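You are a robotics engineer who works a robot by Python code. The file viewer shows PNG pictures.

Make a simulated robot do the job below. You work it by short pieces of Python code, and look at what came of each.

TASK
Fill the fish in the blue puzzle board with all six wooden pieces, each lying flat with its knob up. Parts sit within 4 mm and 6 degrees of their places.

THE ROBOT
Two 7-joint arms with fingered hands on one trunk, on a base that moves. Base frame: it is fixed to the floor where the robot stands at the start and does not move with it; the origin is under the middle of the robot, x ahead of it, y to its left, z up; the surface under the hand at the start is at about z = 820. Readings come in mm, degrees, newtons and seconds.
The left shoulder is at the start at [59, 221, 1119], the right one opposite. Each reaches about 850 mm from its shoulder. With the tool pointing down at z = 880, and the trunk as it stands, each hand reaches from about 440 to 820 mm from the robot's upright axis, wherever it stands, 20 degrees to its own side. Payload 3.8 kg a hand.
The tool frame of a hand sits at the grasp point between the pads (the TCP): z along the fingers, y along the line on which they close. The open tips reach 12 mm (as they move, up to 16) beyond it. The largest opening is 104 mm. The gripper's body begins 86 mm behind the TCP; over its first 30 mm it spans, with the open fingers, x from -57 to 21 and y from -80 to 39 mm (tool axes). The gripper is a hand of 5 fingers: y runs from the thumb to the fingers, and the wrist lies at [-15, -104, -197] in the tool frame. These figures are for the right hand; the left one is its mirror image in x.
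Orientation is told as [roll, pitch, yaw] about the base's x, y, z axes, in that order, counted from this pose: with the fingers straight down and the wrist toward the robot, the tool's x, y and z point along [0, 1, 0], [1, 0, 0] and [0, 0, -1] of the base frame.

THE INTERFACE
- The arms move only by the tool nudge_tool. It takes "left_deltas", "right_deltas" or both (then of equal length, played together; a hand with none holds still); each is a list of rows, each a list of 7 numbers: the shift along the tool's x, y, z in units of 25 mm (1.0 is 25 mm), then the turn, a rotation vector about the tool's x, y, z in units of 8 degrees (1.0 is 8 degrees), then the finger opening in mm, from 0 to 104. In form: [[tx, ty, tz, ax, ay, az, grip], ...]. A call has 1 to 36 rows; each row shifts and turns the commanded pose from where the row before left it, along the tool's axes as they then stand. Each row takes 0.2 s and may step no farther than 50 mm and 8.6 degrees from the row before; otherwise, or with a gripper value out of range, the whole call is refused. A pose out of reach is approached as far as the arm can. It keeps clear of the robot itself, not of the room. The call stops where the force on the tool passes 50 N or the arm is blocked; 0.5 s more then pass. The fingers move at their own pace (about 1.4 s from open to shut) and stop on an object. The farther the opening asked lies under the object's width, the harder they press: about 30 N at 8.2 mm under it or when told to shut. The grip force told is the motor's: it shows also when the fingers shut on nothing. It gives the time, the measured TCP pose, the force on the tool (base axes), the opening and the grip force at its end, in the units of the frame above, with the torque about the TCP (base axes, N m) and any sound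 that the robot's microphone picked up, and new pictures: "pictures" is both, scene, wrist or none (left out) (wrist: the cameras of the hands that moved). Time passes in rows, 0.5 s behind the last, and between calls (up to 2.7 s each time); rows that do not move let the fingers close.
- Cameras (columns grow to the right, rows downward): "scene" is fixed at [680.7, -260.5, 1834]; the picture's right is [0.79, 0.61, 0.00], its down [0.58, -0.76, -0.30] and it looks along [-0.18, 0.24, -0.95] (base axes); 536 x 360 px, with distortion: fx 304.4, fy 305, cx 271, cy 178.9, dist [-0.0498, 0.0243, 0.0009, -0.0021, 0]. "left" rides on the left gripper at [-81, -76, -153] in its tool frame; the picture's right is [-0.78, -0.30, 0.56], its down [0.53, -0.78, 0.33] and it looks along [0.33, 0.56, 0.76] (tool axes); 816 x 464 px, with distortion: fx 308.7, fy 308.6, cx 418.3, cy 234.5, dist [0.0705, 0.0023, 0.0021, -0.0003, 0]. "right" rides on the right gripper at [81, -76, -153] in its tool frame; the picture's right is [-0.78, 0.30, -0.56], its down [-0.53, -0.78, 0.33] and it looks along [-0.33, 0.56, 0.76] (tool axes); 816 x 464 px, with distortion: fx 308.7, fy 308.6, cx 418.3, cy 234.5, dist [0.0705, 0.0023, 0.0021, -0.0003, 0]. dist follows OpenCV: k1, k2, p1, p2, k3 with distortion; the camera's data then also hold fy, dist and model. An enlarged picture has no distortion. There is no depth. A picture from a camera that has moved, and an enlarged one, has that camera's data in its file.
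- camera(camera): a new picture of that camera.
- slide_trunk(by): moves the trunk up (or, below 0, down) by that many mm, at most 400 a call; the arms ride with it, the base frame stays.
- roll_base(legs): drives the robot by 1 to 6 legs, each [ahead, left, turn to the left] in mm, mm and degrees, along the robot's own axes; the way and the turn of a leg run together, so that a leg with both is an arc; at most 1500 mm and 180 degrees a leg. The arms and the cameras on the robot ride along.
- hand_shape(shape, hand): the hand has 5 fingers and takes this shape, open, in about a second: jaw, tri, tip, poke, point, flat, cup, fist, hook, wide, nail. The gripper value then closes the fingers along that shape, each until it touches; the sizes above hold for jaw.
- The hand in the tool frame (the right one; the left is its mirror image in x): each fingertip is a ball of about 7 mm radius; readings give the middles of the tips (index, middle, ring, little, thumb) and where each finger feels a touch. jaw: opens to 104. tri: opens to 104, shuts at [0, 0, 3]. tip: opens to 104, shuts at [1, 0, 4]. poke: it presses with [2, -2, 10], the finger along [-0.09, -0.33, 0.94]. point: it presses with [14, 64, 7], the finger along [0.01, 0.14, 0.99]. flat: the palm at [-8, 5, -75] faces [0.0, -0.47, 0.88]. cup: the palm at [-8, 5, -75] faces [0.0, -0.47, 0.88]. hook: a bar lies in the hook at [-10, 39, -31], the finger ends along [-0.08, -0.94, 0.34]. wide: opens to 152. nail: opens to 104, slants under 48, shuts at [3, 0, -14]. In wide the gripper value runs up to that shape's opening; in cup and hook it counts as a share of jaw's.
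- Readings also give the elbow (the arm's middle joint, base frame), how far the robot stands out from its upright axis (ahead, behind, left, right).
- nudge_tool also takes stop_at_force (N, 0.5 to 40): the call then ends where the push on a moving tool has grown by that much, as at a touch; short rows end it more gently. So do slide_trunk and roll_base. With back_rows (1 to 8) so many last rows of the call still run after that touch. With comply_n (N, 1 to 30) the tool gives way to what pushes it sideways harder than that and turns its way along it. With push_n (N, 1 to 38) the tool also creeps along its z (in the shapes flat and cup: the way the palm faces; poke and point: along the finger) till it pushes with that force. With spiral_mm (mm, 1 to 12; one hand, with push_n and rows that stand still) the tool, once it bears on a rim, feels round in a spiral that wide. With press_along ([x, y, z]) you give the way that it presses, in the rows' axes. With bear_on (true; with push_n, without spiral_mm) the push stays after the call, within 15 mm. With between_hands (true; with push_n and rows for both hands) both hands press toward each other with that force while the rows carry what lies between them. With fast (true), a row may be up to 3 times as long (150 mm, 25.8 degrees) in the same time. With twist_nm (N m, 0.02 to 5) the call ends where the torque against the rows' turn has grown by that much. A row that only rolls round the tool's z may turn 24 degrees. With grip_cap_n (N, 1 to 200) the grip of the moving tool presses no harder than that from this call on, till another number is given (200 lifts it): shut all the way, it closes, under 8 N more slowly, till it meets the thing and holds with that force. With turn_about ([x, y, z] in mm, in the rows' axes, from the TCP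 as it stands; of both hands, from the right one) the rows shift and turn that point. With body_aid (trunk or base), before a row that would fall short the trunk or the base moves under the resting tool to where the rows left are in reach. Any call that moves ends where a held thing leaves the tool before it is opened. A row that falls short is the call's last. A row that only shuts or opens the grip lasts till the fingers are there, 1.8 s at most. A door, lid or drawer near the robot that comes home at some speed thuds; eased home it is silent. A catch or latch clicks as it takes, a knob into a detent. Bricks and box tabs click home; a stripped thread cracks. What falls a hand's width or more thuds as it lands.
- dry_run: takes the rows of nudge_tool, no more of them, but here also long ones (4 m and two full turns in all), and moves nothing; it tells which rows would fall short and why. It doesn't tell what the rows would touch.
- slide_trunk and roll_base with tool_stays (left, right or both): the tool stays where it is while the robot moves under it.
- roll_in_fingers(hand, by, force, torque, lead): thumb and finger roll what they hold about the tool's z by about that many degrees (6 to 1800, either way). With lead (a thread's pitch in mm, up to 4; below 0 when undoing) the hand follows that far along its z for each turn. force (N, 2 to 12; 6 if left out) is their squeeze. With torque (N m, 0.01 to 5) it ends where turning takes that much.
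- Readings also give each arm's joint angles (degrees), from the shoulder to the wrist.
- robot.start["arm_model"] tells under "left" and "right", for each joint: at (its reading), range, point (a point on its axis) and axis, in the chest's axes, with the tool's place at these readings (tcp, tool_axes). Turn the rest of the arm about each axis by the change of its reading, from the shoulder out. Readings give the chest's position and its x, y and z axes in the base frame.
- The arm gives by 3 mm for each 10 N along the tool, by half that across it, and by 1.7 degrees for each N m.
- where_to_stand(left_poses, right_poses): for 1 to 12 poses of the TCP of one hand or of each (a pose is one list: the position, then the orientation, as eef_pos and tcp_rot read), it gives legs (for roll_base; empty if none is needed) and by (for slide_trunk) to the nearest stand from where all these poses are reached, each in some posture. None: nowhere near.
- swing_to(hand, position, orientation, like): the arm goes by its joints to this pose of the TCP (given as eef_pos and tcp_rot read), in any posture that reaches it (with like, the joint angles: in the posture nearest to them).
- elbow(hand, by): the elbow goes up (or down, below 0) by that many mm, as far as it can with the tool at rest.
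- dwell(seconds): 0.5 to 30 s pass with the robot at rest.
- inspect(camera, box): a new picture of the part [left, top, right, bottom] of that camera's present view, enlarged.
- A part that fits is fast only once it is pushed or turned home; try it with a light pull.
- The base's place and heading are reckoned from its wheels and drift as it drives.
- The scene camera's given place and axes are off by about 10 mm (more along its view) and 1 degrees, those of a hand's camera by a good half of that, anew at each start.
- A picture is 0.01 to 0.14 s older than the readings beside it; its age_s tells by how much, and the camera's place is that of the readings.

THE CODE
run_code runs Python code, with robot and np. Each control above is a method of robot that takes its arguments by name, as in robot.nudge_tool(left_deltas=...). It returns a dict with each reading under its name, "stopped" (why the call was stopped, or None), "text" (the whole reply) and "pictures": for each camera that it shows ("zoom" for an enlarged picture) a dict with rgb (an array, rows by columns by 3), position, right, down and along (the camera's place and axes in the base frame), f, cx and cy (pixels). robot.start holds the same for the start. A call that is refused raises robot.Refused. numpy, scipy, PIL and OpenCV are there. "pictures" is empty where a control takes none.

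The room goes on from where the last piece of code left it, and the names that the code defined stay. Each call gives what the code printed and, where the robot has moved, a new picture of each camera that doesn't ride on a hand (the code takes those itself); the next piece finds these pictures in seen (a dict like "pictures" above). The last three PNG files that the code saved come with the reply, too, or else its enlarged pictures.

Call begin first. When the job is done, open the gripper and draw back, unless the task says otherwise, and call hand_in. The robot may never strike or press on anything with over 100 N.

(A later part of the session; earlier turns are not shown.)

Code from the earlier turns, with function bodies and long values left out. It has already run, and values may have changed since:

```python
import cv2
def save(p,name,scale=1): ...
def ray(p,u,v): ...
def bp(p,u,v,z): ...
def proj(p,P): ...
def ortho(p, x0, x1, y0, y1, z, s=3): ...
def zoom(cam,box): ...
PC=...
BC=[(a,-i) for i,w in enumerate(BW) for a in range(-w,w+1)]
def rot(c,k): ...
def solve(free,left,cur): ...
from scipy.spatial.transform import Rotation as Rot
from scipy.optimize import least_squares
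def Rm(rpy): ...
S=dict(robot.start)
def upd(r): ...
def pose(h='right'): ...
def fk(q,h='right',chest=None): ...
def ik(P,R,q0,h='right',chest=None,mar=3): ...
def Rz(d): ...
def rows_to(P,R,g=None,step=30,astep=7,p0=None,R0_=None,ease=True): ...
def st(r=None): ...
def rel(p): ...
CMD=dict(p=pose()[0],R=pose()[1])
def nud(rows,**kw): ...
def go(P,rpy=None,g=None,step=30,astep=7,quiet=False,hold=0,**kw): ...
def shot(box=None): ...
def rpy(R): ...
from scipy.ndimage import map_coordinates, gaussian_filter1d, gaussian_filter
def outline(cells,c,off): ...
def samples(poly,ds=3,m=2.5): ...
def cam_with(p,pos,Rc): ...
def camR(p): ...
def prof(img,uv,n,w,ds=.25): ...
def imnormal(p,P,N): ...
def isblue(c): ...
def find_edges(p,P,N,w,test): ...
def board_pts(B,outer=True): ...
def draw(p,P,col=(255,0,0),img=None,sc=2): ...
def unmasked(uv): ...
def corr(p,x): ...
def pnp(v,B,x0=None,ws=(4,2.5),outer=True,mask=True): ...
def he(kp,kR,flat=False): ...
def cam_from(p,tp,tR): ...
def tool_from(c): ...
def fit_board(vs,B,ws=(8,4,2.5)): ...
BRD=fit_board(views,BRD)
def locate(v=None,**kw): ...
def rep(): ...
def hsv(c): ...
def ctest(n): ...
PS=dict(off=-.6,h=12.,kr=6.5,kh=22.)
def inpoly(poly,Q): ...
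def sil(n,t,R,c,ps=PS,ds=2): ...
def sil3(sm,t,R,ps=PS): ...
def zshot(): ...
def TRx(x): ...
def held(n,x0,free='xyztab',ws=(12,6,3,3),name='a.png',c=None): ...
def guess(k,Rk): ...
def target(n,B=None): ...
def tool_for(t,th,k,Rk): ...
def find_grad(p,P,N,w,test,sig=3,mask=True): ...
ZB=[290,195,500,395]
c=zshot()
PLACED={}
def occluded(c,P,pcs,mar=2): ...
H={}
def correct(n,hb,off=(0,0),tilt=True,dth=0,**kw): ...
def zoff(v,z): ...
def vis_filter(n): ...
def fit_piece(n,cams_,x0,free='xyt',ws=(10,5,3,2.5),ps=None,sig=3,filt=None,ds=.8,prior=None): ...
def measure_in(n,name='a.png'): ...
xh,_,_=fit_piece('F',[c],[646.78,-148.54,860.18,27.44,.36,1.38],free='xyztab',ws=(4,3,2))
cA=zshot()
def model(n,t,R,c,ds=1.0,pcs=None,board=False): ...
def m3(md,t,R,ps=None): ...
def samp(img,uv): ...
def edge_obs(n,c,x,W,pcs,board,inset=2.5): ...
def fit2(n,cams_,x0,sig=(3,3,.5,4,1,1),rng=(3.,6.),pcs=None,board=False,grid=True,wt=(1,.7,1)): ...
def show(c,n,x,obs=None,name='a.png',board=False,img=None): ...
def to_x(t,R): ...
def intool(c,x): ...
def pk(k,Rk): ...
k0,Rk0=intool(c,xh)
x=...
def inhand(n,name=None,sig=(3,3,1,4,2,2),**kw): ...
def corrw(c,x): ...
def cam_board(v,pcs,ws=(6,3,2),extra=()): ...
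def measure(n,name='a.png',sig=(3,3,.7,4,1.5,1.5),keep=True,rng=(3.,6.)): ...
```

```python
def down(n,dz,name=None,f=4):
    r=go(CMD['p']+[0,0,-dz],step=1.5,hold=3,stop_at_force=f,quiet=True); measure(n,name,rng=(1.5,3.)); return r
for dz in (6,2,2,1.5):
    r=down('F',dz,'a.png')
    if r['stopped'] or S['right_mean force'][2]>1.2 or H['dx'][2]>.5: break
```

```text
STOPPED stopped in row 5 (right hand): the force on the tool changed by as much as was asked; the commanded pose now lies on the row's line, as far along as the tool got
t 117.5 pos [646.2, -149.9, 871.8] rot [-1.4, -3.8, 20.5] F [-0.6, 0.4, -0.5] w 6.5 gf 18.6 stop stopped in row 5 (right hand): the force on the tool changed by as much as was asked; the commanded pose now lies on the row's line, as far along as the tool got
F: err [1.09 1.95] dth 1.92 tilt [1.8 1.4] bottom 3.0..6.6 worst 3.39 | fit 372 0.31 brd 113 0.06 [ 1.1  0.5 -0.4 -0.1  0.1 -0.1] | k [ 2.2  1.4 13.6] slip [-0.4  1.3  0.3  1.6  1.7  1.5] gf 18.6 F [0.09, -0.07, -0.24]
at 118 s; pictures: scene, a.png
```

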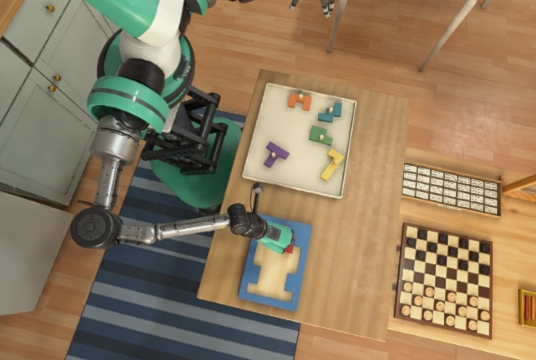

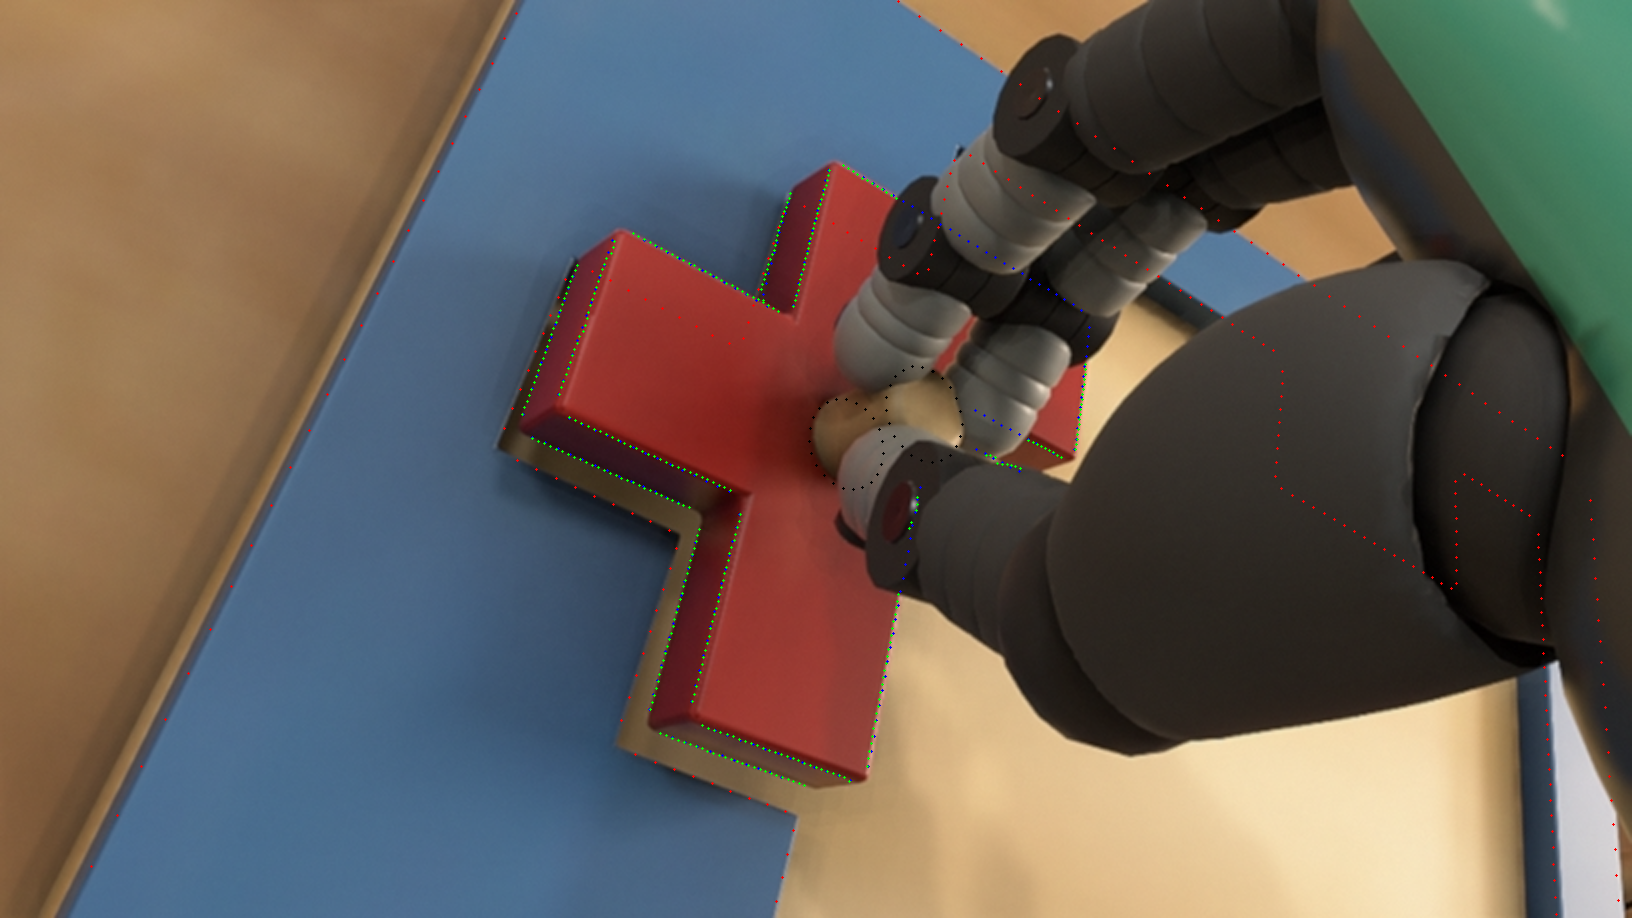

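```python
correct('F',14); measure('F',None)
for rep_ in range(2):
    for dz in (-4,-3,-2,-2): go(CMD['p']+[0,0,dz],step=1.5,hold=3,quiet=True); measure('F',None,rng=(1.5,3.))
    if rep_==0: go(CMD['p']+[0,0,11],step=4,hold=3,quiet=True); measure('F',None,rng=(1.5,3.))
```

```text
F: err [ 0.22 -0.11] dth 0.01 tilt [ 0.3 -0.1] bottom 14.2..14.6 worst 0.23 | fit 373 0.28 brd 127 0.07 [ 1.9 -0.6  0.7 -0.1  0.1 -0.2] | k [ 2.2  1.3 13.8] slip [ 0.  -0.1 -0.2 -0.1  0.   0. ] gf 18.7 F [-0.1, -0.1, -0.52]
F: err [ 0.38 -0.13] dth 0.04 tilt [0.3 0. ] bottom 10.8..11.3 worst 0.41 | fit 373 0.27 brd 123 0.10 [ 2.  -1.7 -0.2 -0.1  0.1 -0.1] | k [ 2.2  1.3 13.7] slip [-0.   0.   0.1 -0.   0.   0.1] gf 19.3 F [0.03, 0.19, -0.13]
F: err [-0.17  0.49] dth 0.02 tilt [0.3 0.1] bottom 7.2..7.7 worst 0.50 | fit 372 0.29 brd 106 0.08 [ 2.2 -0.9 -0.9 -0.1  0.1 -0.1] | k [ 2.2  1.3 13.7] slip [-0.   0.   0.  -0.   0.   0.1] gf 19.0 F [0.25, -0.14, -0.67]
F: err [0.22 0.26] dth 0.02 tilt [0.3 0.1] bottom 5.7..6.1 worst 0.28 | fit 372 0.27 brd 105 0.08 [ 2.1 -0.5  1.1 -0.1  0.1 -0.1] | k [ 2.2  1.3 13.7] slip [-0.  0.  0.  0.  0.  0.] gf 19.2 F [0.06, 0.25, -0.4]
F: err [0.59 1.  ] dth -1.03 tilt [ 0.2 -0.2] bottom 3.1..3.5 worst 1.75 | fit 366 0.28 brd 90 0.07 [ 2.4 -0.6 -0.4 -0.1  0.1 -0.1] | k [ 2.3  1.3 13.6] slip [-0.   0.1  0.  -1.  -0.1 -0.3] gf 18.9 F [-0.06, 0.03, -0.83]
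F: err [0.85 0.32] dth -1.06 tilt [ 0.2 -0.2] bottom 13.8..14.2 worst 1.62 | fit 365 0.29 brd 126 0.08 [ 1.1 -1.2  0.1 -0.1  0.1 -0.1] | k [ 2.3  1.3 13.8] slip [ 0.1 -0.1 -0.1 -0.  -0.  -0. ] gf 19.3 F [0.18, 0.11, -0.25]
F: err [0.3  0.22] dth -1.07 tilt [ 0.2 -0.1] bottom 10.4..10.7 worst 1.07 | fit 365 0.27 brd 123 0.09 [ 0.7  0.1 -0.8 -0.1  0.1 -0.1] | k [ 2.3  1.3 13.8] slip [-0.   0.   0.  -0.   0.   0.1] gf 18.9 F [0.12, 0.17, -0.27]
F: err [-0.16 -0.04] dth -1.12 tilt [ 0.1 -0. ] bottom 6.9..7.1 worst 0.97 | fit 365 0.25 brd 110 0.08 [ 1.1 -1.9 -0.3 -0.1  0.1 -0.2] | k [ 2.3  1.3 13.7] slip [-0.   0.   0.1 -0.  -0.   0. ] gf 19.1 F [0.3, 0.26, -0.48]
F: err [ 0.19 -0.12] dth -1.10 tilt [ 0.2 -0.1] bottom 5.8..6.1 worst 0.99 | fit 365 0.26 brd 113 0.08 [ 0.8 -0.2 -1.2 -0.1  0.1 -0.1] | k [ 2.3  1.3 13.7] slip [-0.  0.  0. -0.  0. -0.] gf 19.1 F [0.17, 0.12, -0.31]
F: err [0.36 0.63] dth -1.09 tilt [ 0.2 -0.1] bottom 3.6..3.8 worst 1.42 | fit 364 0.26 brd 101 0.08 [ 2.3 -0.1 -1.2 -0.1  0.1 -0.1] | k [ 2.3  1.3 13.6] slip [-0.  0.  0. -0.  0.  0.] gf 19.4 F [0.08, 0.02, -0.07]
at 131 s; pictures: scene, 258_zoom.png, 261_zoom.png, 264_zoom.png
```

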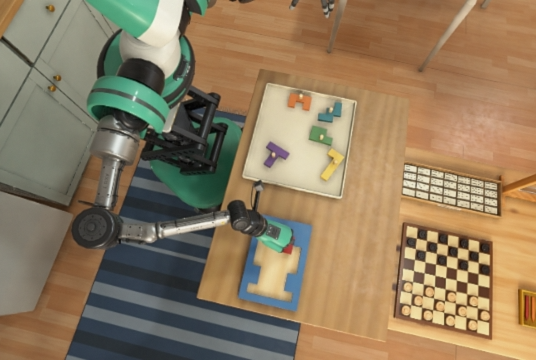

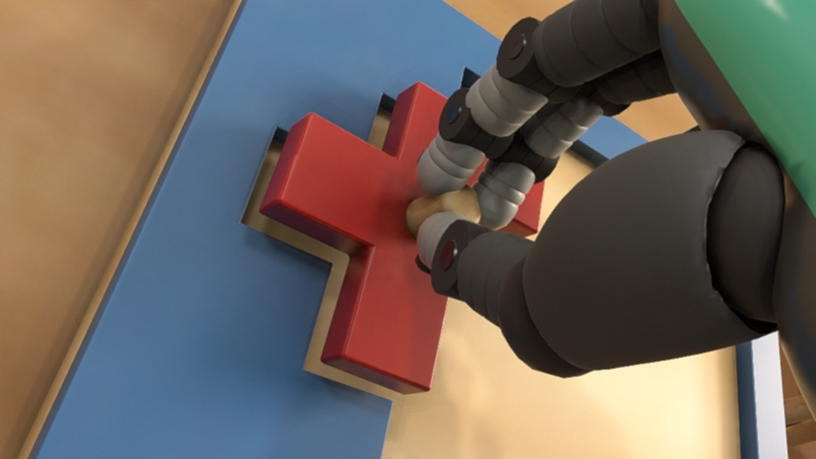

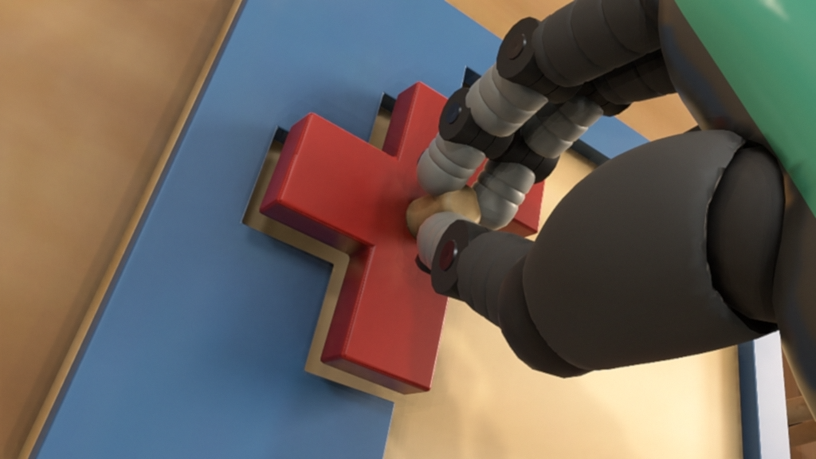

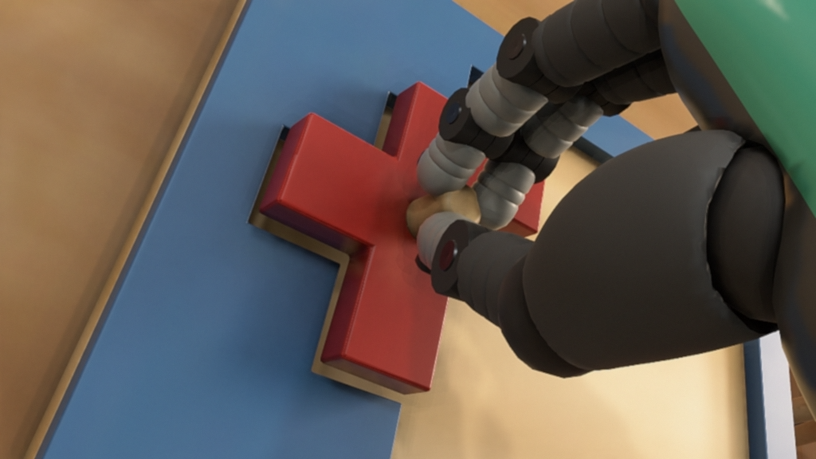

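```python
def down(n,dz,name=None,d=(0,0)):
    r=go(CMD['p']+Rz(BRD['th'])@np.r_[d,-dz],step=1.5,hold=3,quiet=True); measure(n,name,rng=(1.5,3.)); return r
correct('F',1.5,off=(0,-2.5),tilt=False); measure('F',None)
for dz in (2,2,2,1.5,1.5):
    r=down('F',dz,'a.png')
    if r['stopped'] or S['right_mean force'][2]>1. or H['dx'][2]>.5: break
```

```text
F: err [ 0.05 -2.14] dth -0.10 tilt [0.2 0.1] bottom 1.0..1.4 worst 2.22 | fit 365 0.27 brd 102 0.07 [ 2.1 -1.1  0.  -0.1  0.1 -0.2] | k [ 2.3  1.2 13.7] slip [-0.  -0.  -0.  -0.   0.1  0.1] gf 18.5 F [0.26, -0.14, -0.55]
F: err [ 0.03 -2.32] dth -0.15 tilt [0.3 0. ] bottom -1.2..-0.8 worst 2.42 | fit 311 0.27 brd 104 0.07 [ 2.1 -2.5 -0.2 -0.1  0.1 -0.3] | k [ 2.3  1.4 13.8] slip [ 0.1 -0.  -0.1 -0.   0.1 -0.1] gf 18.1 F [0.04, 0.13, -0.52]
F: err [ 0.17 -3.13] dth 0.84 tilt [-0.1 -0.4] bottom -4.0..-3.3 worst 3.74 | fit 319 0.54 brd 104 0.07 [ 1.3 -0.5  0.6 -0.1  0.  -0.3] | k [ 1.9  2.2 14.8] slip [ 1.  -0.1 -0.9  1.  -0.4 -0.4] gf 18.8 F [-0.25, -0.3, -0.69]
F: err [ 0.71 -2.46] dth 1.04 tilt [-0.4 -0.5] bottom -7.0..-5.9 worst 3.21 | fit 271 0.61 brd 101 0.05 [ 2.2 -0.3 -0.7 -0.   0.  -0.3] | k [ 1.8  2.5 15.3] slip [ 0.3 -0.  -0.4  0.2 -0.3 -0.1] gf 18.8 F [0.14, -0.14, -0.66]
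F: err [ 1.18 -2.55] dth 0.95 tilt [-0.1 -0.8] bottom -7.9..-6.5 worst 3.25 | fit 264 0.62 brd 112 0.07 [ 1.4 -0.8  0.8 -0.  -0.1 -0.1] | k [ 1.8  2.6 15.4] slip [ 0.2 -0.  -0.1 -0.1  0.2 -0.1] gf 20.1 F [0.16, -0.3, 1.53]
at 136 s; pictures: scene, a.png
```

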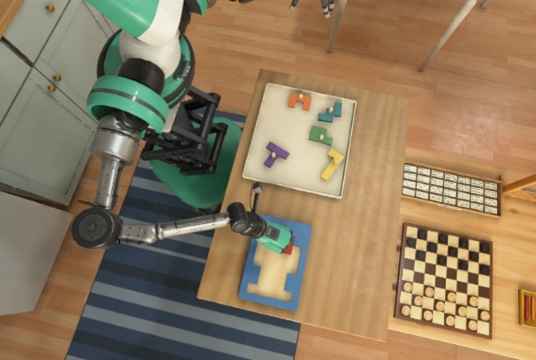

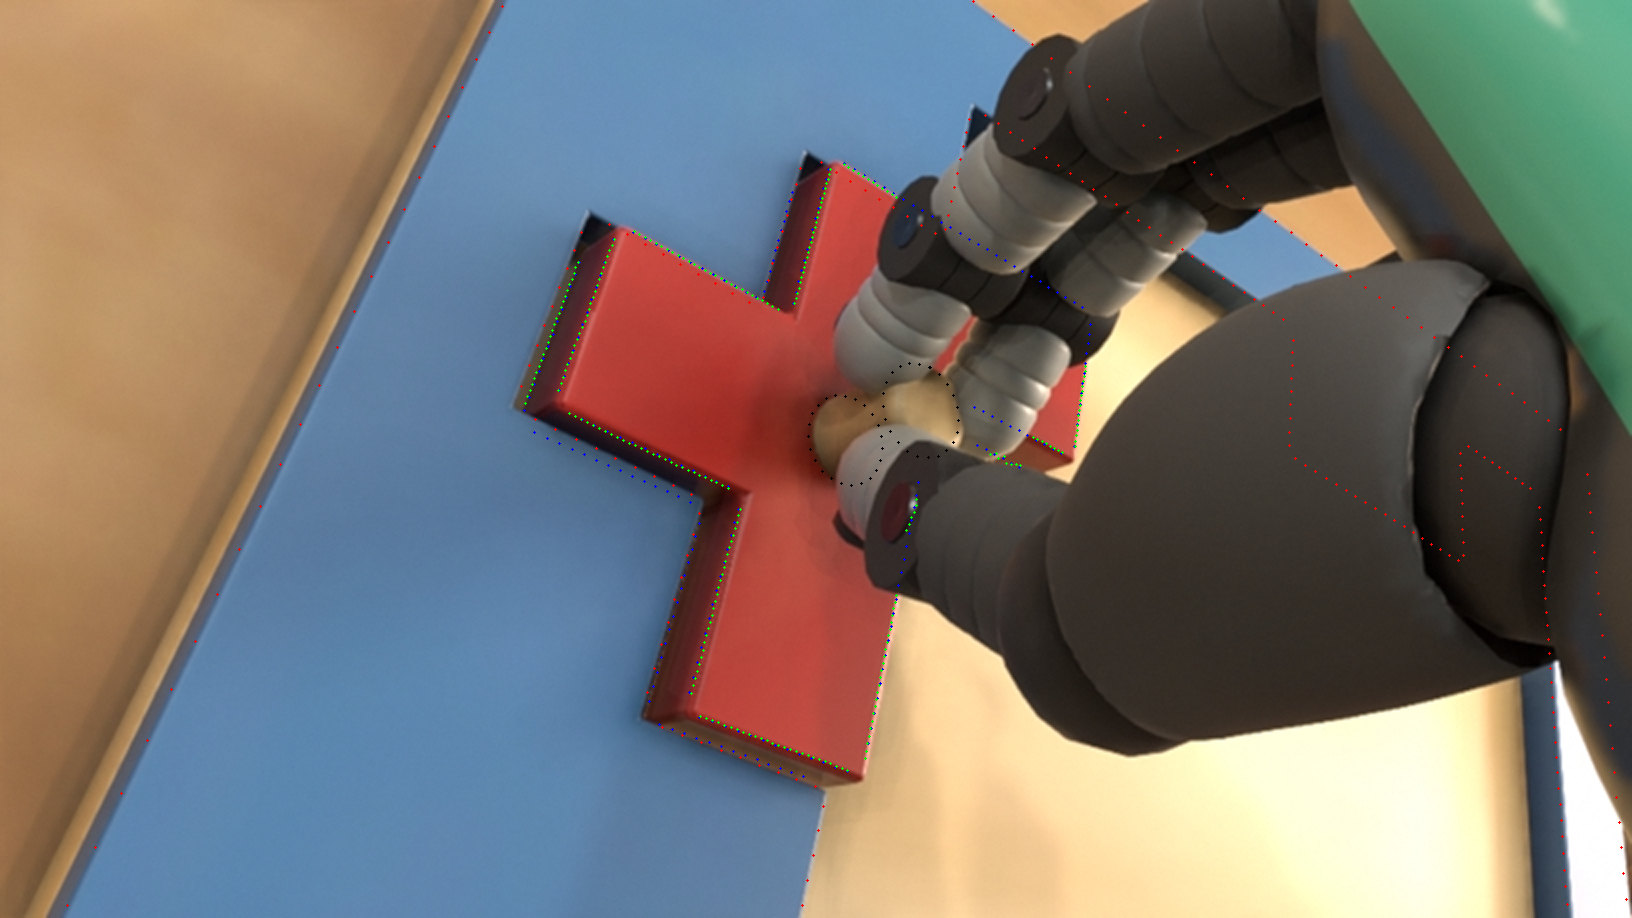

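```python
H['k']=np.array([2.3,1.3,13.75]); H['Rk']=(Rot.from_rotvec(np.radians([0,0,0])).as_matrix())@H['Rk']
def down(n,dz,name=None,d=(0,0),hold=4,keep=True):
    r=go(CMD['p']+Rz(BRD['th'])@np.r_[d,-dz],step=1.5,hold=hold,quiet=True); measure(n,name,rng=(1.5,3.),sig=(3,3,.08,4,.7,.7),keep=keep); return r
def Fab(): return (Rz(BRD['th']).T@np.array(S['right_mean force'])).round(1)
down('F',-1.5)
for i in range(6):
    down('F',0,'a.png',d=(0,1)); print('   Fab',Fab())
    if Fab()[1]<-1.0: break
```

```text
F: err [ 0.62 -2.89] dth 0.15 tilt [-0.1 -0.2] bottom -5.5..-5.1 worst 3.00 | fit 302 0.30 brd 100 0.07 [ 2.4 -0.9 -0.3 -0.1  0.1 -0.1] | k [ 1.9  2.4 13.9] slip [ 1.1 -0.1 -0.  -0.8  0.1  0.4] gf 16.9 F [-0.66, 0.34, 0.07]
F: err [ 0.76 -1.69] dth 0.63 tilt [ 0.  -0.2] bottom -5.6..-5.2 worst 2.14 | fit 254 0.33 brd 99 0.06 [ 2.1 -1.4  0.4 -0.1  0.1 -0.2] | k [ 2.3  2.5 13.9] slip [-0.   0.4 -0.   0.5 -0.   0.1] gf 19.7 F [0.06, -0.72, 0.53]
   Fab [-0.2 -0.7  0.5]
F: err [ 0.63 -0.7 ] dth 0.02 tilt [ 0.2 -0.3] bottom -6.2..-5.7 worst 0.71 | fit 228 0.48 brd 111 0.06 [ 1.4 -0.5 -0.9 -0.1  0.  -0.2] | k [ 2.1  2.5 13.9] slip [ 0.1 -0.2 -0.  -0.7  0.3  0. ] gf 20.1 F [-0.31, -0.25, 0.84]
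   Fab [-0.4 -0.1  0.8]
F: err [-0.15  0.08] dth -0.87 tilt [0.1 0.3] bottom -5.6..-5.0 worst 0.79 | fit 228 0.34 brd 83 0.07 [ 1.1 -2.3  0.1 -0.1  0.  -0.2] | k [ 2.   2.1 13.9] slip [-0.3 -0.2 -0.  -0.9 -0.   0.5] gf 19.9 F [-0.37, -0.69, -0.05]
   Fab [-0.6 -0.5 -0. ]
F: err [-0.12  1.06] dth -0.69 tilt [0.3 0.4] bottom -5.8..-5.0 worst 1.55 | fit 227 0.25 brd 86 0.06 [ 1.2 -0.8 -1.6 -0.1  0.  -0.2] | k [ 2.1  2.1 13.9] slip [ 0.   0.  -0.   0.2  0.1  0. ] gf 19.7 F [-0.07, -0.3, 0.32]
   Fab [-0.2 -0.2  0.3]
F: err [-0.05  1.66] dth 0.03 tilt [0.4 1.1] bottom -5.4..-3.4 worst 1.69 | fit 230 0.27 brd 74 0.07 [ 2.2 -0.6  0.7 -0.1  0.1 -0.3] | k [ 1.7  2.1 14. ] slip [ 0.1 -0.3 -0.   0.8  0.2  0.6] gf 19.7 F [-0.15, -0.22, -0.32]
   Fab [-0.2 -0.1 -0.3]
F: err [-0.07  1.66] dth -0.02 tilt [0.2 1. ] bottom -5.6..-3.8 worst 1.67 | fit 229 0.30 brd 74 0.07 [ 2.2 -0.6  0.7 -0.1  0.1 -0.1] | k [ 1.6  2.1 14. ] slip [ 0.1 -0.2 -0.  -0.  -0.2 -0.1] gf 19.9 F [1.01, -1.67, 0.4]
   Fab [ 0.2 -1.9  0.4]
at 144 s; pictures: scene, a.png
```

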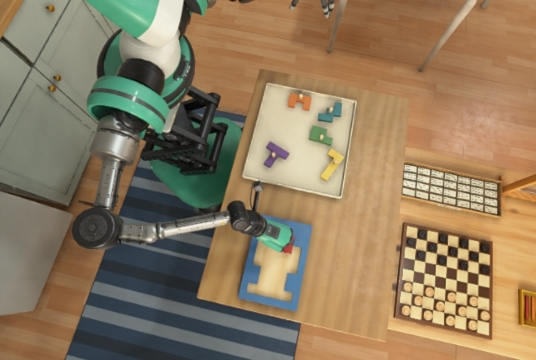

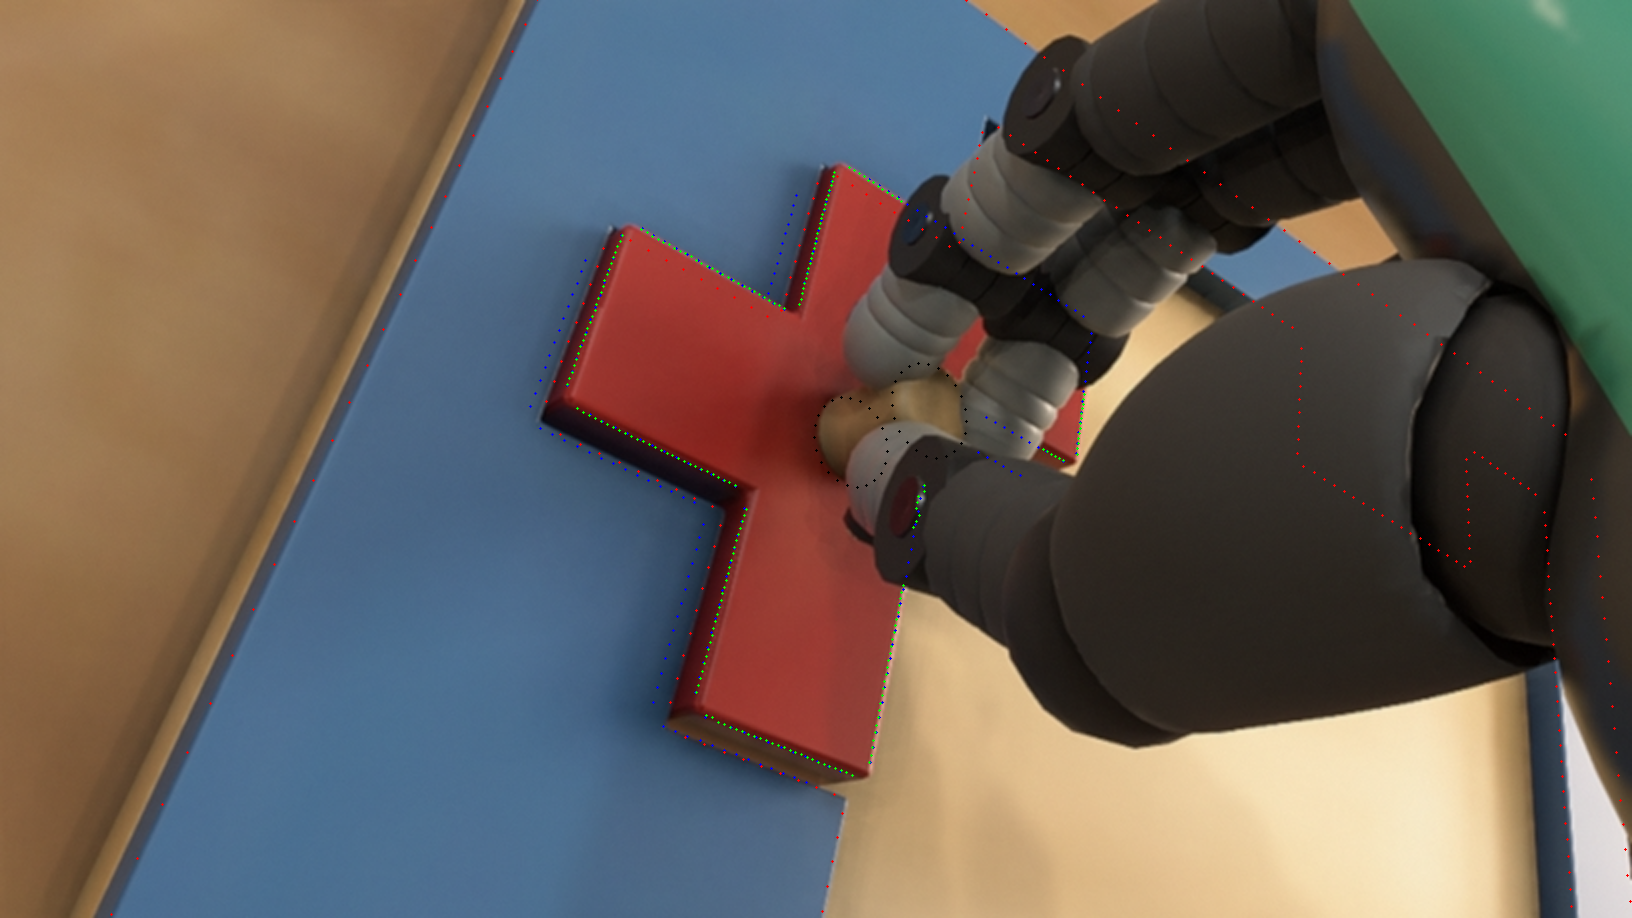

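```python
print(S['right_fingertips'],S['right_grip_width'])
down('F',0,None,d=(0,-1.8)); print('   Fab',Fab())
for sg in (1,-1):
    for i in range(6):
        down('F',0,'a.png',d=(sg*1.,0)); print('   Fab',Fab())
        if Fab()[0]*sg<-1.0: break
print(S['right_fingertips'],S['right_grip_width'])
```

```text
[[8.3, 10.8, 4.3], [-10.0, 7.9, 3.8], [-24.4, -4.7, -65.7], [-37.0, -5.6, -70.7], [0.9, -6.1, 1.5]] 5.8
F: err [0.73 1.33] dth -0.52 tilt [0.3 1.3] bottom -6.4..-4.0 worst 1.70 | fit 239 0.45 brd 85 0.07 [ 1.4 -1.4  0.3 -0.  -0.  -0.3] | k [ 2.2  2.7 14. ] slip [ 0.3  0.8 -0.  -0.6  0.2  0.4] gf 20.3 F [-0.88, -0.36, 0.16]
   Fab [-0.9  0.   0.2]
F: err [0.29 1.52] dth -0.03 tilt [0.9 0.9] bottom -6.0..-3.9 worst 1.54 | fit 234 0.27 brd 85 0.06 [ 1.4 -1.4  0.4 -0.1  0.  -0.2] | k [ 2.1  1.6 14. ] slip [-1.  -0.5 -0.   0.5  0.4 -0.5] gf 19.5 F [-0.77, -0.65, -0.1]
   Fab [-1.  -0.3 -0.1]
F: err [0.31 1.55] dth 0.11 tilt [0.7 1.5] bottom -6.0..-3.1 worst 1.65 | fit 233 0.27 brd 86 0.06 [ 2.  -1.4  0.  -0.1  0.  -0.2] | k [ 2.   1.3 14. ] slip [-0.2 -0.1 -0.   0.1 -0.2  0.6] gf 19.7 F [-1.75, -0.91, -0.29]
   Fab [-2.  -0.1 -0.3]
F: err [0.41 1.54] dth 0.22 tilt [-0.5  1.3] bottom -5.5..-3.4 worst 1.70 | fit 221 0.23 brd 76 0.07 [ 1.8 -1.1 -0.8 -0.1  0.1 -0.1] | k [ 3.   3.1 14. ] slip [ 1.4  1.5  0.   0.  -1.2 -0.3] gf 19.7 F [0.75, -0.96, 0.42]
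   Fab [ 0.3 -1.2  0.4]
STOPPED stopped in row 5 (right hand): the held thing left the tool; the commanded pose is now the measured one
t 151.0 pos [643.8, -149.2, 867.8] rot [-3.4, -4.7, 20.1] F [-0.8, -0.3, 0.5] w 0.1 gf 19.9 stop stopped in row 5 (right hand): the held thing left the tool; the commanded pose is now the measured one
F: err [-9.02 -0.41] dth -0.41 tilt [-0.6  1. ] bottom -0.1..1.6 worst 9.33 | fit 54 0.17 brd 106 0.09 [-4.9 -8.3 -0.2 -0.1  0.   1.4] | k [ 5.4  1.7 13.8] slip [-2.2  1.7 -0.  -2.3  0.1 -0. ] gf 19.9 F [-0.86, -1.56, 0.91]
   Fab [-1.4 -1.1  0.9]
F: err [-10.63   8.22] dth 2.65 tilt [-0.6  1.2] bottom -0.6..1.3 worst 12.56 | fit 41 0.56 brd 46 0.05 [-7.8 -3.6 -0.2 -0.   0.   1.5] | k [ 8.5  1.2 13.6] slip [-1.7  2.7  0.   3.1 -0.1 -0. ] gf 19.9 F [-0.06, 0.11, -0.37]
   Fab [-0.   0.1 -0.4]
F: err [-11.36  10.78] dth -0.79 tilt [0.3 1.3] bottom -1.3..0.9 worst 11.94 | fit 93 0.37 brd 46 0.04 [-7.6 -3.6  0.  -0.   0.   1.5] | k [10.8  1.  13.4] slip [-0.9  2.1 -0.  -3.4  0.9  0.1] gf 19.7 F [-0.11, 0.05, -0.16]
   Fab [-0.1  0.1 -0.2]
F: err [-12.18   4.64] dth -1.97 tilt [0.3 1.5] bottom -1.8..0.8 worst 13.65 | fit 93 0.71 brd 96 0.04 [-5.2 -8.4 -0.5 -0.1  0.1  1.5] | k [11.4  1.  13.4] slip [-0.2  0.6 -0.  -1.2  0.   0.2] gf 20.0 F [-0.19, 0.26, -0.08]
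   Fab [-0.1  0.3 -0.1]
F: err [-16.48   5.08] dth -2.15 tilt [0.4 1.8] bottom -1.5..1.7 worst 18.09 | fit 82 0.66 brd 95 0.04 [-5.5 -8.9 -0.5 -0.1  0.1  1.5] | k [11.  -2.1 13.2] slip [-2.8 -1.6 -0.  -0.2  0.1  0.3] gf 20.4 F [0.01, 0.03, 0.0]
   Fab [0. 0. 0.]
[[7.0, -0.9, 1.4], [-6.2, 8.2, 4.6], [-24.4, -4.7, -65.7], [-37.0, -5.6, -70.7], [-2.1, 3.1, -1.4]] 0.1
at 155 s; pictures: scene, a.png
```

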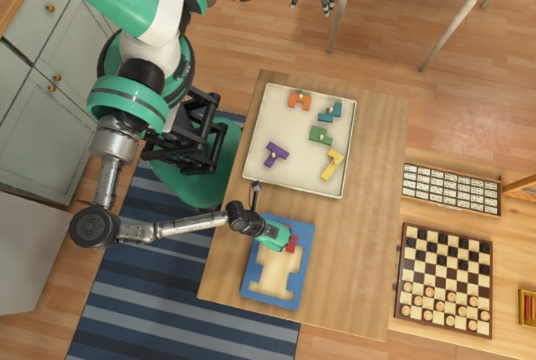

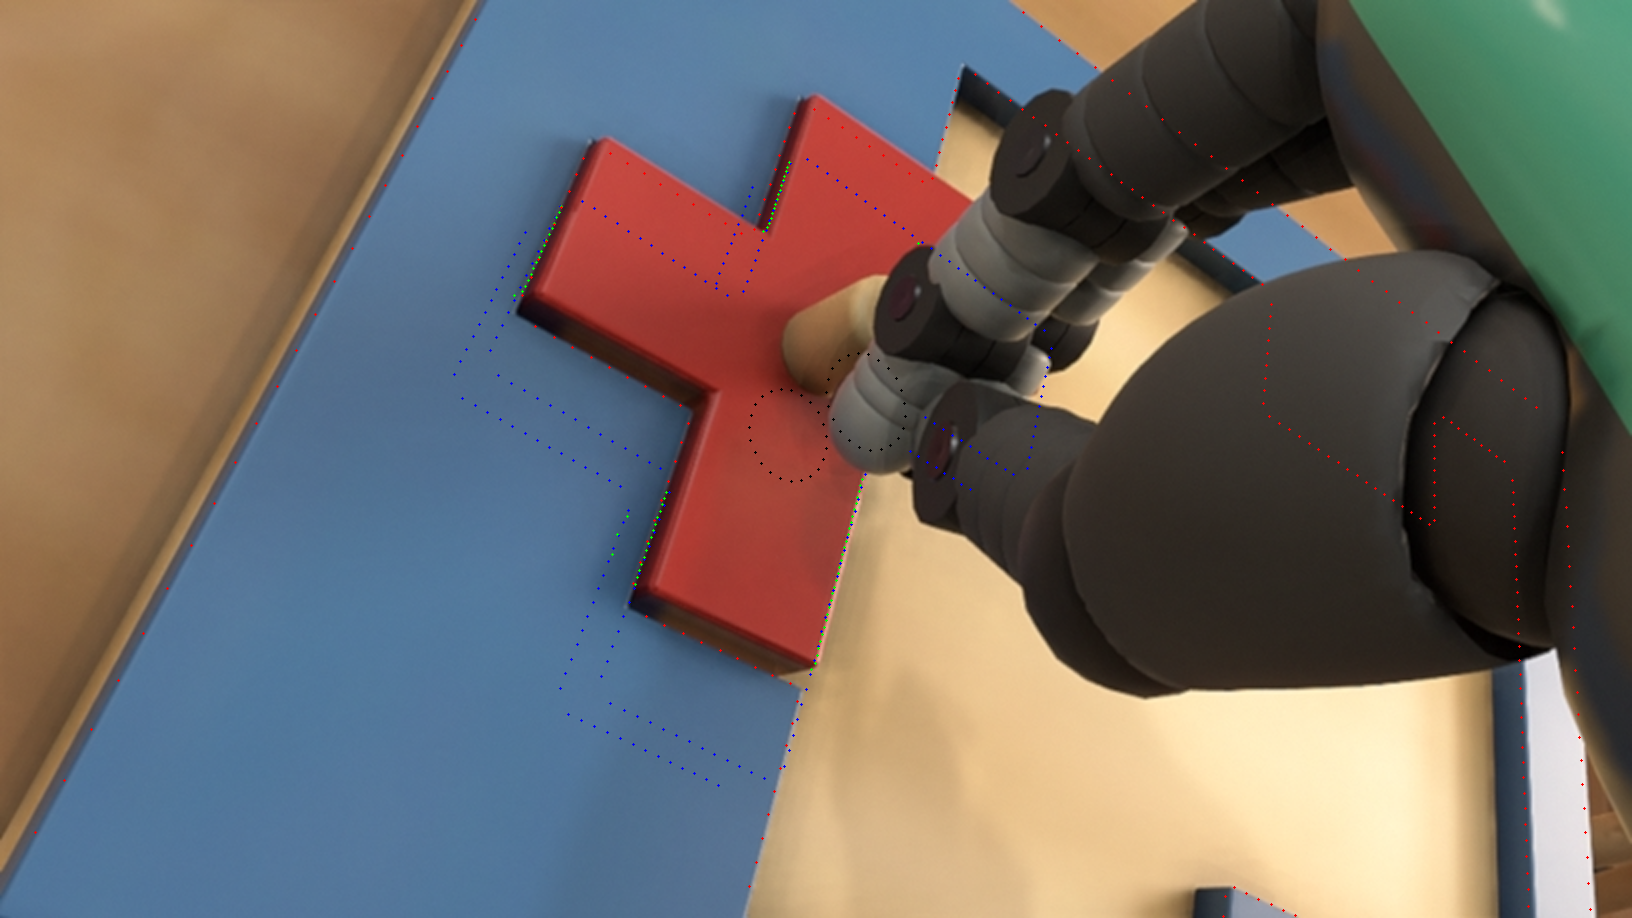

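```python
print([l for l in S['text'].split('\n') if 'touch' in l])
r=go(CMD['p']+[0,0,25],step=3,grip_cap_n=8); 
r=go(CMD['p']+[0,0,15],g=30,step=10,hold=4)
upd(robot.hand_shape(shape='tip',hand='right'))
bv=[]
for P,y in [([690,-240,930],25),([700,-200,910],10),([660,-200,920],50)]:
    go(P,y,hold=3,quiet=True); bv.append(shot())
B2=dict(BRD); B2['x']+=5.5; B2['y']+=8.5; B2['th']-=1.5
B2=fit_board(bv,B2,ws=(10,6,4,2.5)); print({k:round(v,2) for k,v in B2.items()})
save(draw(cam_from(bv[0],bv[0]['tp'],bv[0]['tR']),board_pts(B2)[0]),'a.png')
```

```text
[]
t 158.0 pos [639.2, -151.4, 893.0] rot [-3.3, -4.6, 19.9] F [-0.5, 0.1, -0.7] w 0.1 gf 7.9 stop None
t 159.4 pos [640.0, -151.2, 907.1] rot [-3.3, -4.5, 19.9] F [0.4, -0.7, 0.4] w 29.5 gf 0.1 stop None
{'x': np.float64(641.41), 'y': np.float64(-113.99), 'th': np.float64(23.34), 'z': np.float64(843.72), 'c': np.float64(28.0), 'm': np.float64(0.64), 'oa': np.float64(92.1), 'ob0': np.float64(-232.2), 'ob1': np.float64(36.24)}
at 167 s; pictures: scene, a.png
```

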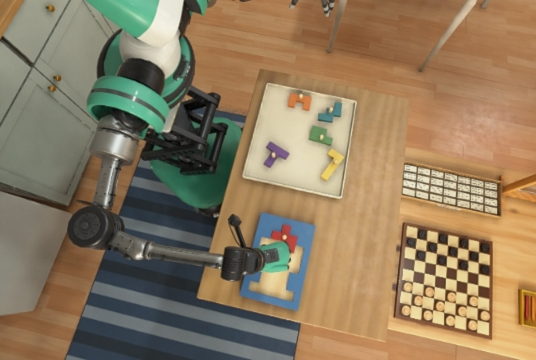

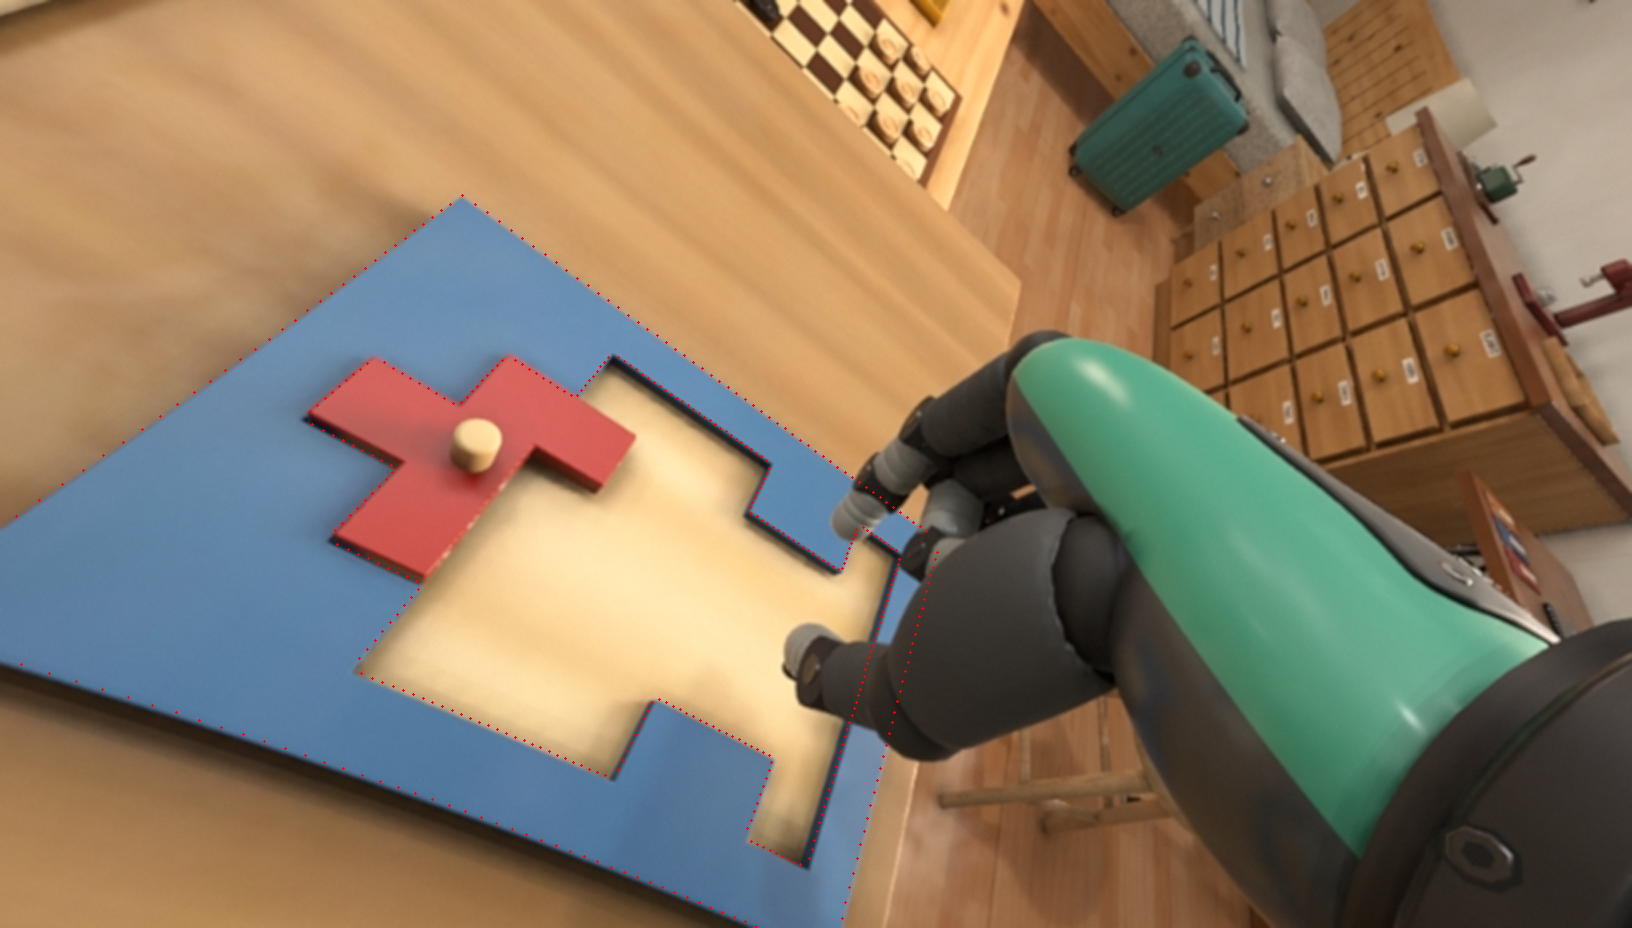

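```python
BRD0=dict(BRD); BRD.update(x=B2['x'],y=B2['y'],th=B2['th'],z=843.0)
DEPTH=6.
def nominal(n):
    txy,tth=target(n); return np.r_[txy,BRD['z']-DEPTH+PS['h'],tth,0,0]
def box_for(c,P,m=8):
    uv=proj(c,P); l,t=uv.min(0)-m; r,b=uv.max(0)+m
    return [max(0,l),max(0,t),min(816,r),min(464,b)]
def rel_err(n,x):
    txy,tth=target(n); return (Rz(BRD['th']).T@np.r_[x[:2]-txy,0])[:2],(x[3]-tth+180)%360-180
def look(ns):
    v=shot(); c,xc,rb,_=cam_board(v,PLACED); out={}
    for n in ns:
        t,R=TRx(PLACED[n]); poly=outline(PC[n],28,2); P=np.c_[poly,np.zeros(len(poly))]@R.T+t; bx=box_for(c,P)
        if bx[2]-bx[0]<30 or bx[3]-bx[1]<30: continue
        out[n]=cam_with(shot(bx),c['position'],camR(c))
    return c,xc,rb,out
def survey(poses,ns=None,name='a.png',sig=(3,3,2,4,2,2)):
    ns=list(PLACED) if ns is None else ns; zs={n:[] for n in ns}; cs_=[]
    for P,y in poses:
        if P is not None: go(P,y,hold=3,quiet=True)
        c,xc,rb,out=look(ns); print(' view',xc.round(1),len(rb),np.median(abs(rb)).round(2)); cs_.append(c)
        for n in out: zs[n].append(out[n])
    ims=[]
    for n in ns:
        x,res,obs=fit2(n,zs[n],PLACED[n],sig=sig,rng=(2.5,3.),pcs={m:y for m,y in PLACED.items() if m!=n},board=True); PLACED[n]=x; e,dth=rel_err(n,x)
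        print(f"{n}: err {e.round(2)} dth {dth:.2f} top over board {x[2]-BRD['z']:.2f} tilt {x[4:].round(1)} fit {len(res)} {np.median(abs(res)):.2f}")
        ims.append(cv2.resize(show(zs[n][0],n,x,obs,None),(816,459),interpolation=cv2.INTER_AREA))
    if len(ims)%2: ims.append(cv2.resize(cs_[0]['rgb'],(816,459)))
    if name: save(np.vstack([np.hstack(ims[i:i+2]) for i in range(0,len(ims),2)]),name)
    return cs_,zs
PLACED['F']=nominal('F')
_=survey([(None,None),([700,-200,910],10),([690,-240,920],30)])
```

```text
view [-0.4 -0.  -0.3  0.1 -0.1 -0. ] 236 0.15
 view [ 0.2  0.4  0.3  0.1 -0.  -0.2] 225 0.1
 view [-0.8  1.5 -0.2  0.1 -0.1  0.1] 286 0.07
F: err [0.75 0.73] dth 0.31 top over board 4.95 tilt [-1.3  1.5] fit 1144 0.73
at 171 s; pictures: scene, a.png
```

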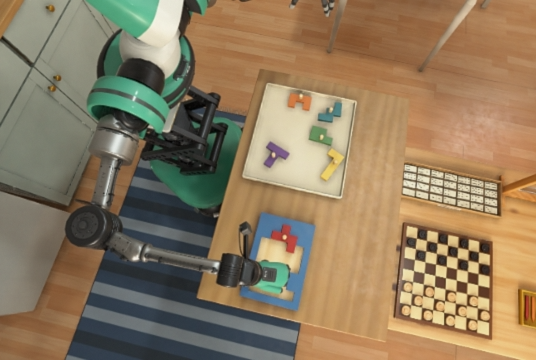

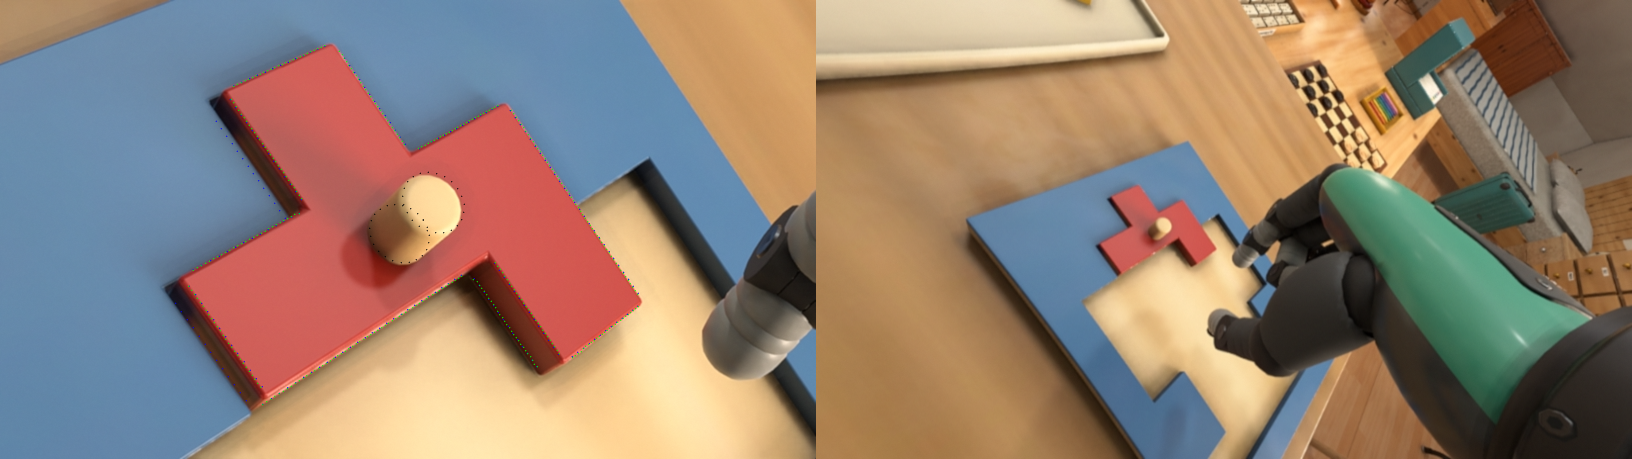

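```python
def fit2(n,cams_,x0,sig=(3,3,.5,4,1,1),rng=(3.,6.),pcs=None,board=False,grid=True,wt=(1,.7,1),ws=(1.2,.9,.6,.45,.35),zs=(0,)):
    x0=np.array(x0,float); x=x0.copy(); sig=np.array(sig,float)
    ppm=[c['f']/np.linalg.norm(x0[:3]-c['position']) for c in cams_]
    if grid:
        dl=np.arange(-rng[0],rng[0]+.01,.25); D=np.stack(np.meshgrid(dl,dl,np.array(zs,float),np.arange(-rng[1],rng[1]+.01,.5),indexing='ij'),-1).reshape(-1,4); sc=np.zeros(len(D))
        for c,pm in zip(cams_,ppm):
            W=int(12*pm); md,uv,nn,s,g=edge_obs(n,c,x,W,pcs,board,inset=3.5)
            if len(uv)<5: continue
            J=np.stack([((proj(c,m3(md,*TRx(x+np.eye(6)[i])))-uv)*nn).sum(1) for i in (0,1,2,3)],1)
            e=gaussian_filter1d(np.minimum(g,14)**2/196,1.2*pm,axis=1)
            for i in range(len(uv)): sc+=e[i][np.clip(np.round((D@J[i]+W)*4).astype(int),0,len(s)-1)]
        x[:4]+=D[np.argmax(sc)]
    for wm in ws:
        obs=[]; pms=[]
        for c,pm in zip(cams_,ppm):
            w=max(1.2,wm*pm); md,uv,nn,s,g=edge_obs(n,c,x,w+1,pcs,board,inset=1.5)
            if len(uv)<5: continue
            pk=np.zeros_like(g,bool); pk[:,4:-4]=(g[:,4:-4]>=g[:,3:-5])&(g[:,4:-4]>g[:,5:-3])&(g[:,4:-4]>4)
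            scv=np.where(pk,g*np.exp(-.5*(s/w)**2),0); k=np.clip(scv.argmax(1),1,len(s)-2); ok=scv.max(1)>0; ii=np.arange(len(k))
            d=(g[ii,k-1]-g[ii,k+1])/(2*(g[ii,k-1]-2*g[ii,k]+g[ii,k+1])-1e-9); e=uv+nn*(s[k]+np.clip(d,-1,1)*.25)[:,None]
            obs.append((c,tuple(a[ok] for a in md),e[ok],nn[ok])); pms.append(pm)
        def rr(xx,w=wt):
            t,R=TRx(xx); return np.concatenate([((proj(c,m3(md,t,R))-e)*nn).sum(1)*np.array(w)[md[2]]/pm for (c,md,e,nn),pm in zip(obs,pms)])
        def f(xx):
            r=rr(xx); r=np.sign(r)*.17*np.sqrt(2*(np.sqrt(1+(r/.17)**2)-1)); return np.r_[r/.55,(xx-x0)/sig]
        x=least_squares(f,x).x
    return x,rr(x,(1,1,1)),obs
csv,zsv=_
for zz in (3,4,5):
  for sg in ((3,3,2,4,2,2),(3,3,2,4,.02,.02)):
    x0=nominal('F'); x0[2]=BRD['z']+zz
    x,res,obs=fit2('F',zsv['F'],x0,sig=sg,rng=(2.5,3.),board=True); print(zz,rel_err('F',x),(x[2]-BRD['z']).round(2),x[4:].round(2),len(res),np.median(abs(res)).round(3))
save(np.vstack([show(cc,'F',x,obs,None,board=True) for cc in zsv['F'][1:]]),'a.png')
```

```text
3 (array([0.81108991, 0.80004555]), np.float64(0.2030476020169374)) 4.73 [-1.32  1.25] 1143 0.173
3 (array([0.41222287, 0.78055268]), np.float64(-0.07729578912952206)) 4.33 [ 0. -0.] 1010 0.087
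4 (array([0.80778771, 0.79615658]), np.float64(0.20924351478623748)) 4.75 [-1.32  1.27] 1142 0.172
4 (array([0.30149162, 0.76309921]), np.float64(-0.05088237914043248)) 4.5 [ 0. -0.] 982 0.093
5 (array([0.80926486, 0.79445728]), np.float64(0.20690140564556714)) 4.75 [-1.31  1.27] 1142 0.171
5 (array([0.2867407 , 0.75966282]), np.float64(-0.049806471234717264)) 4.53 [ 0. -0.] 982 0.092
at 171 s; pictures: a.png
```

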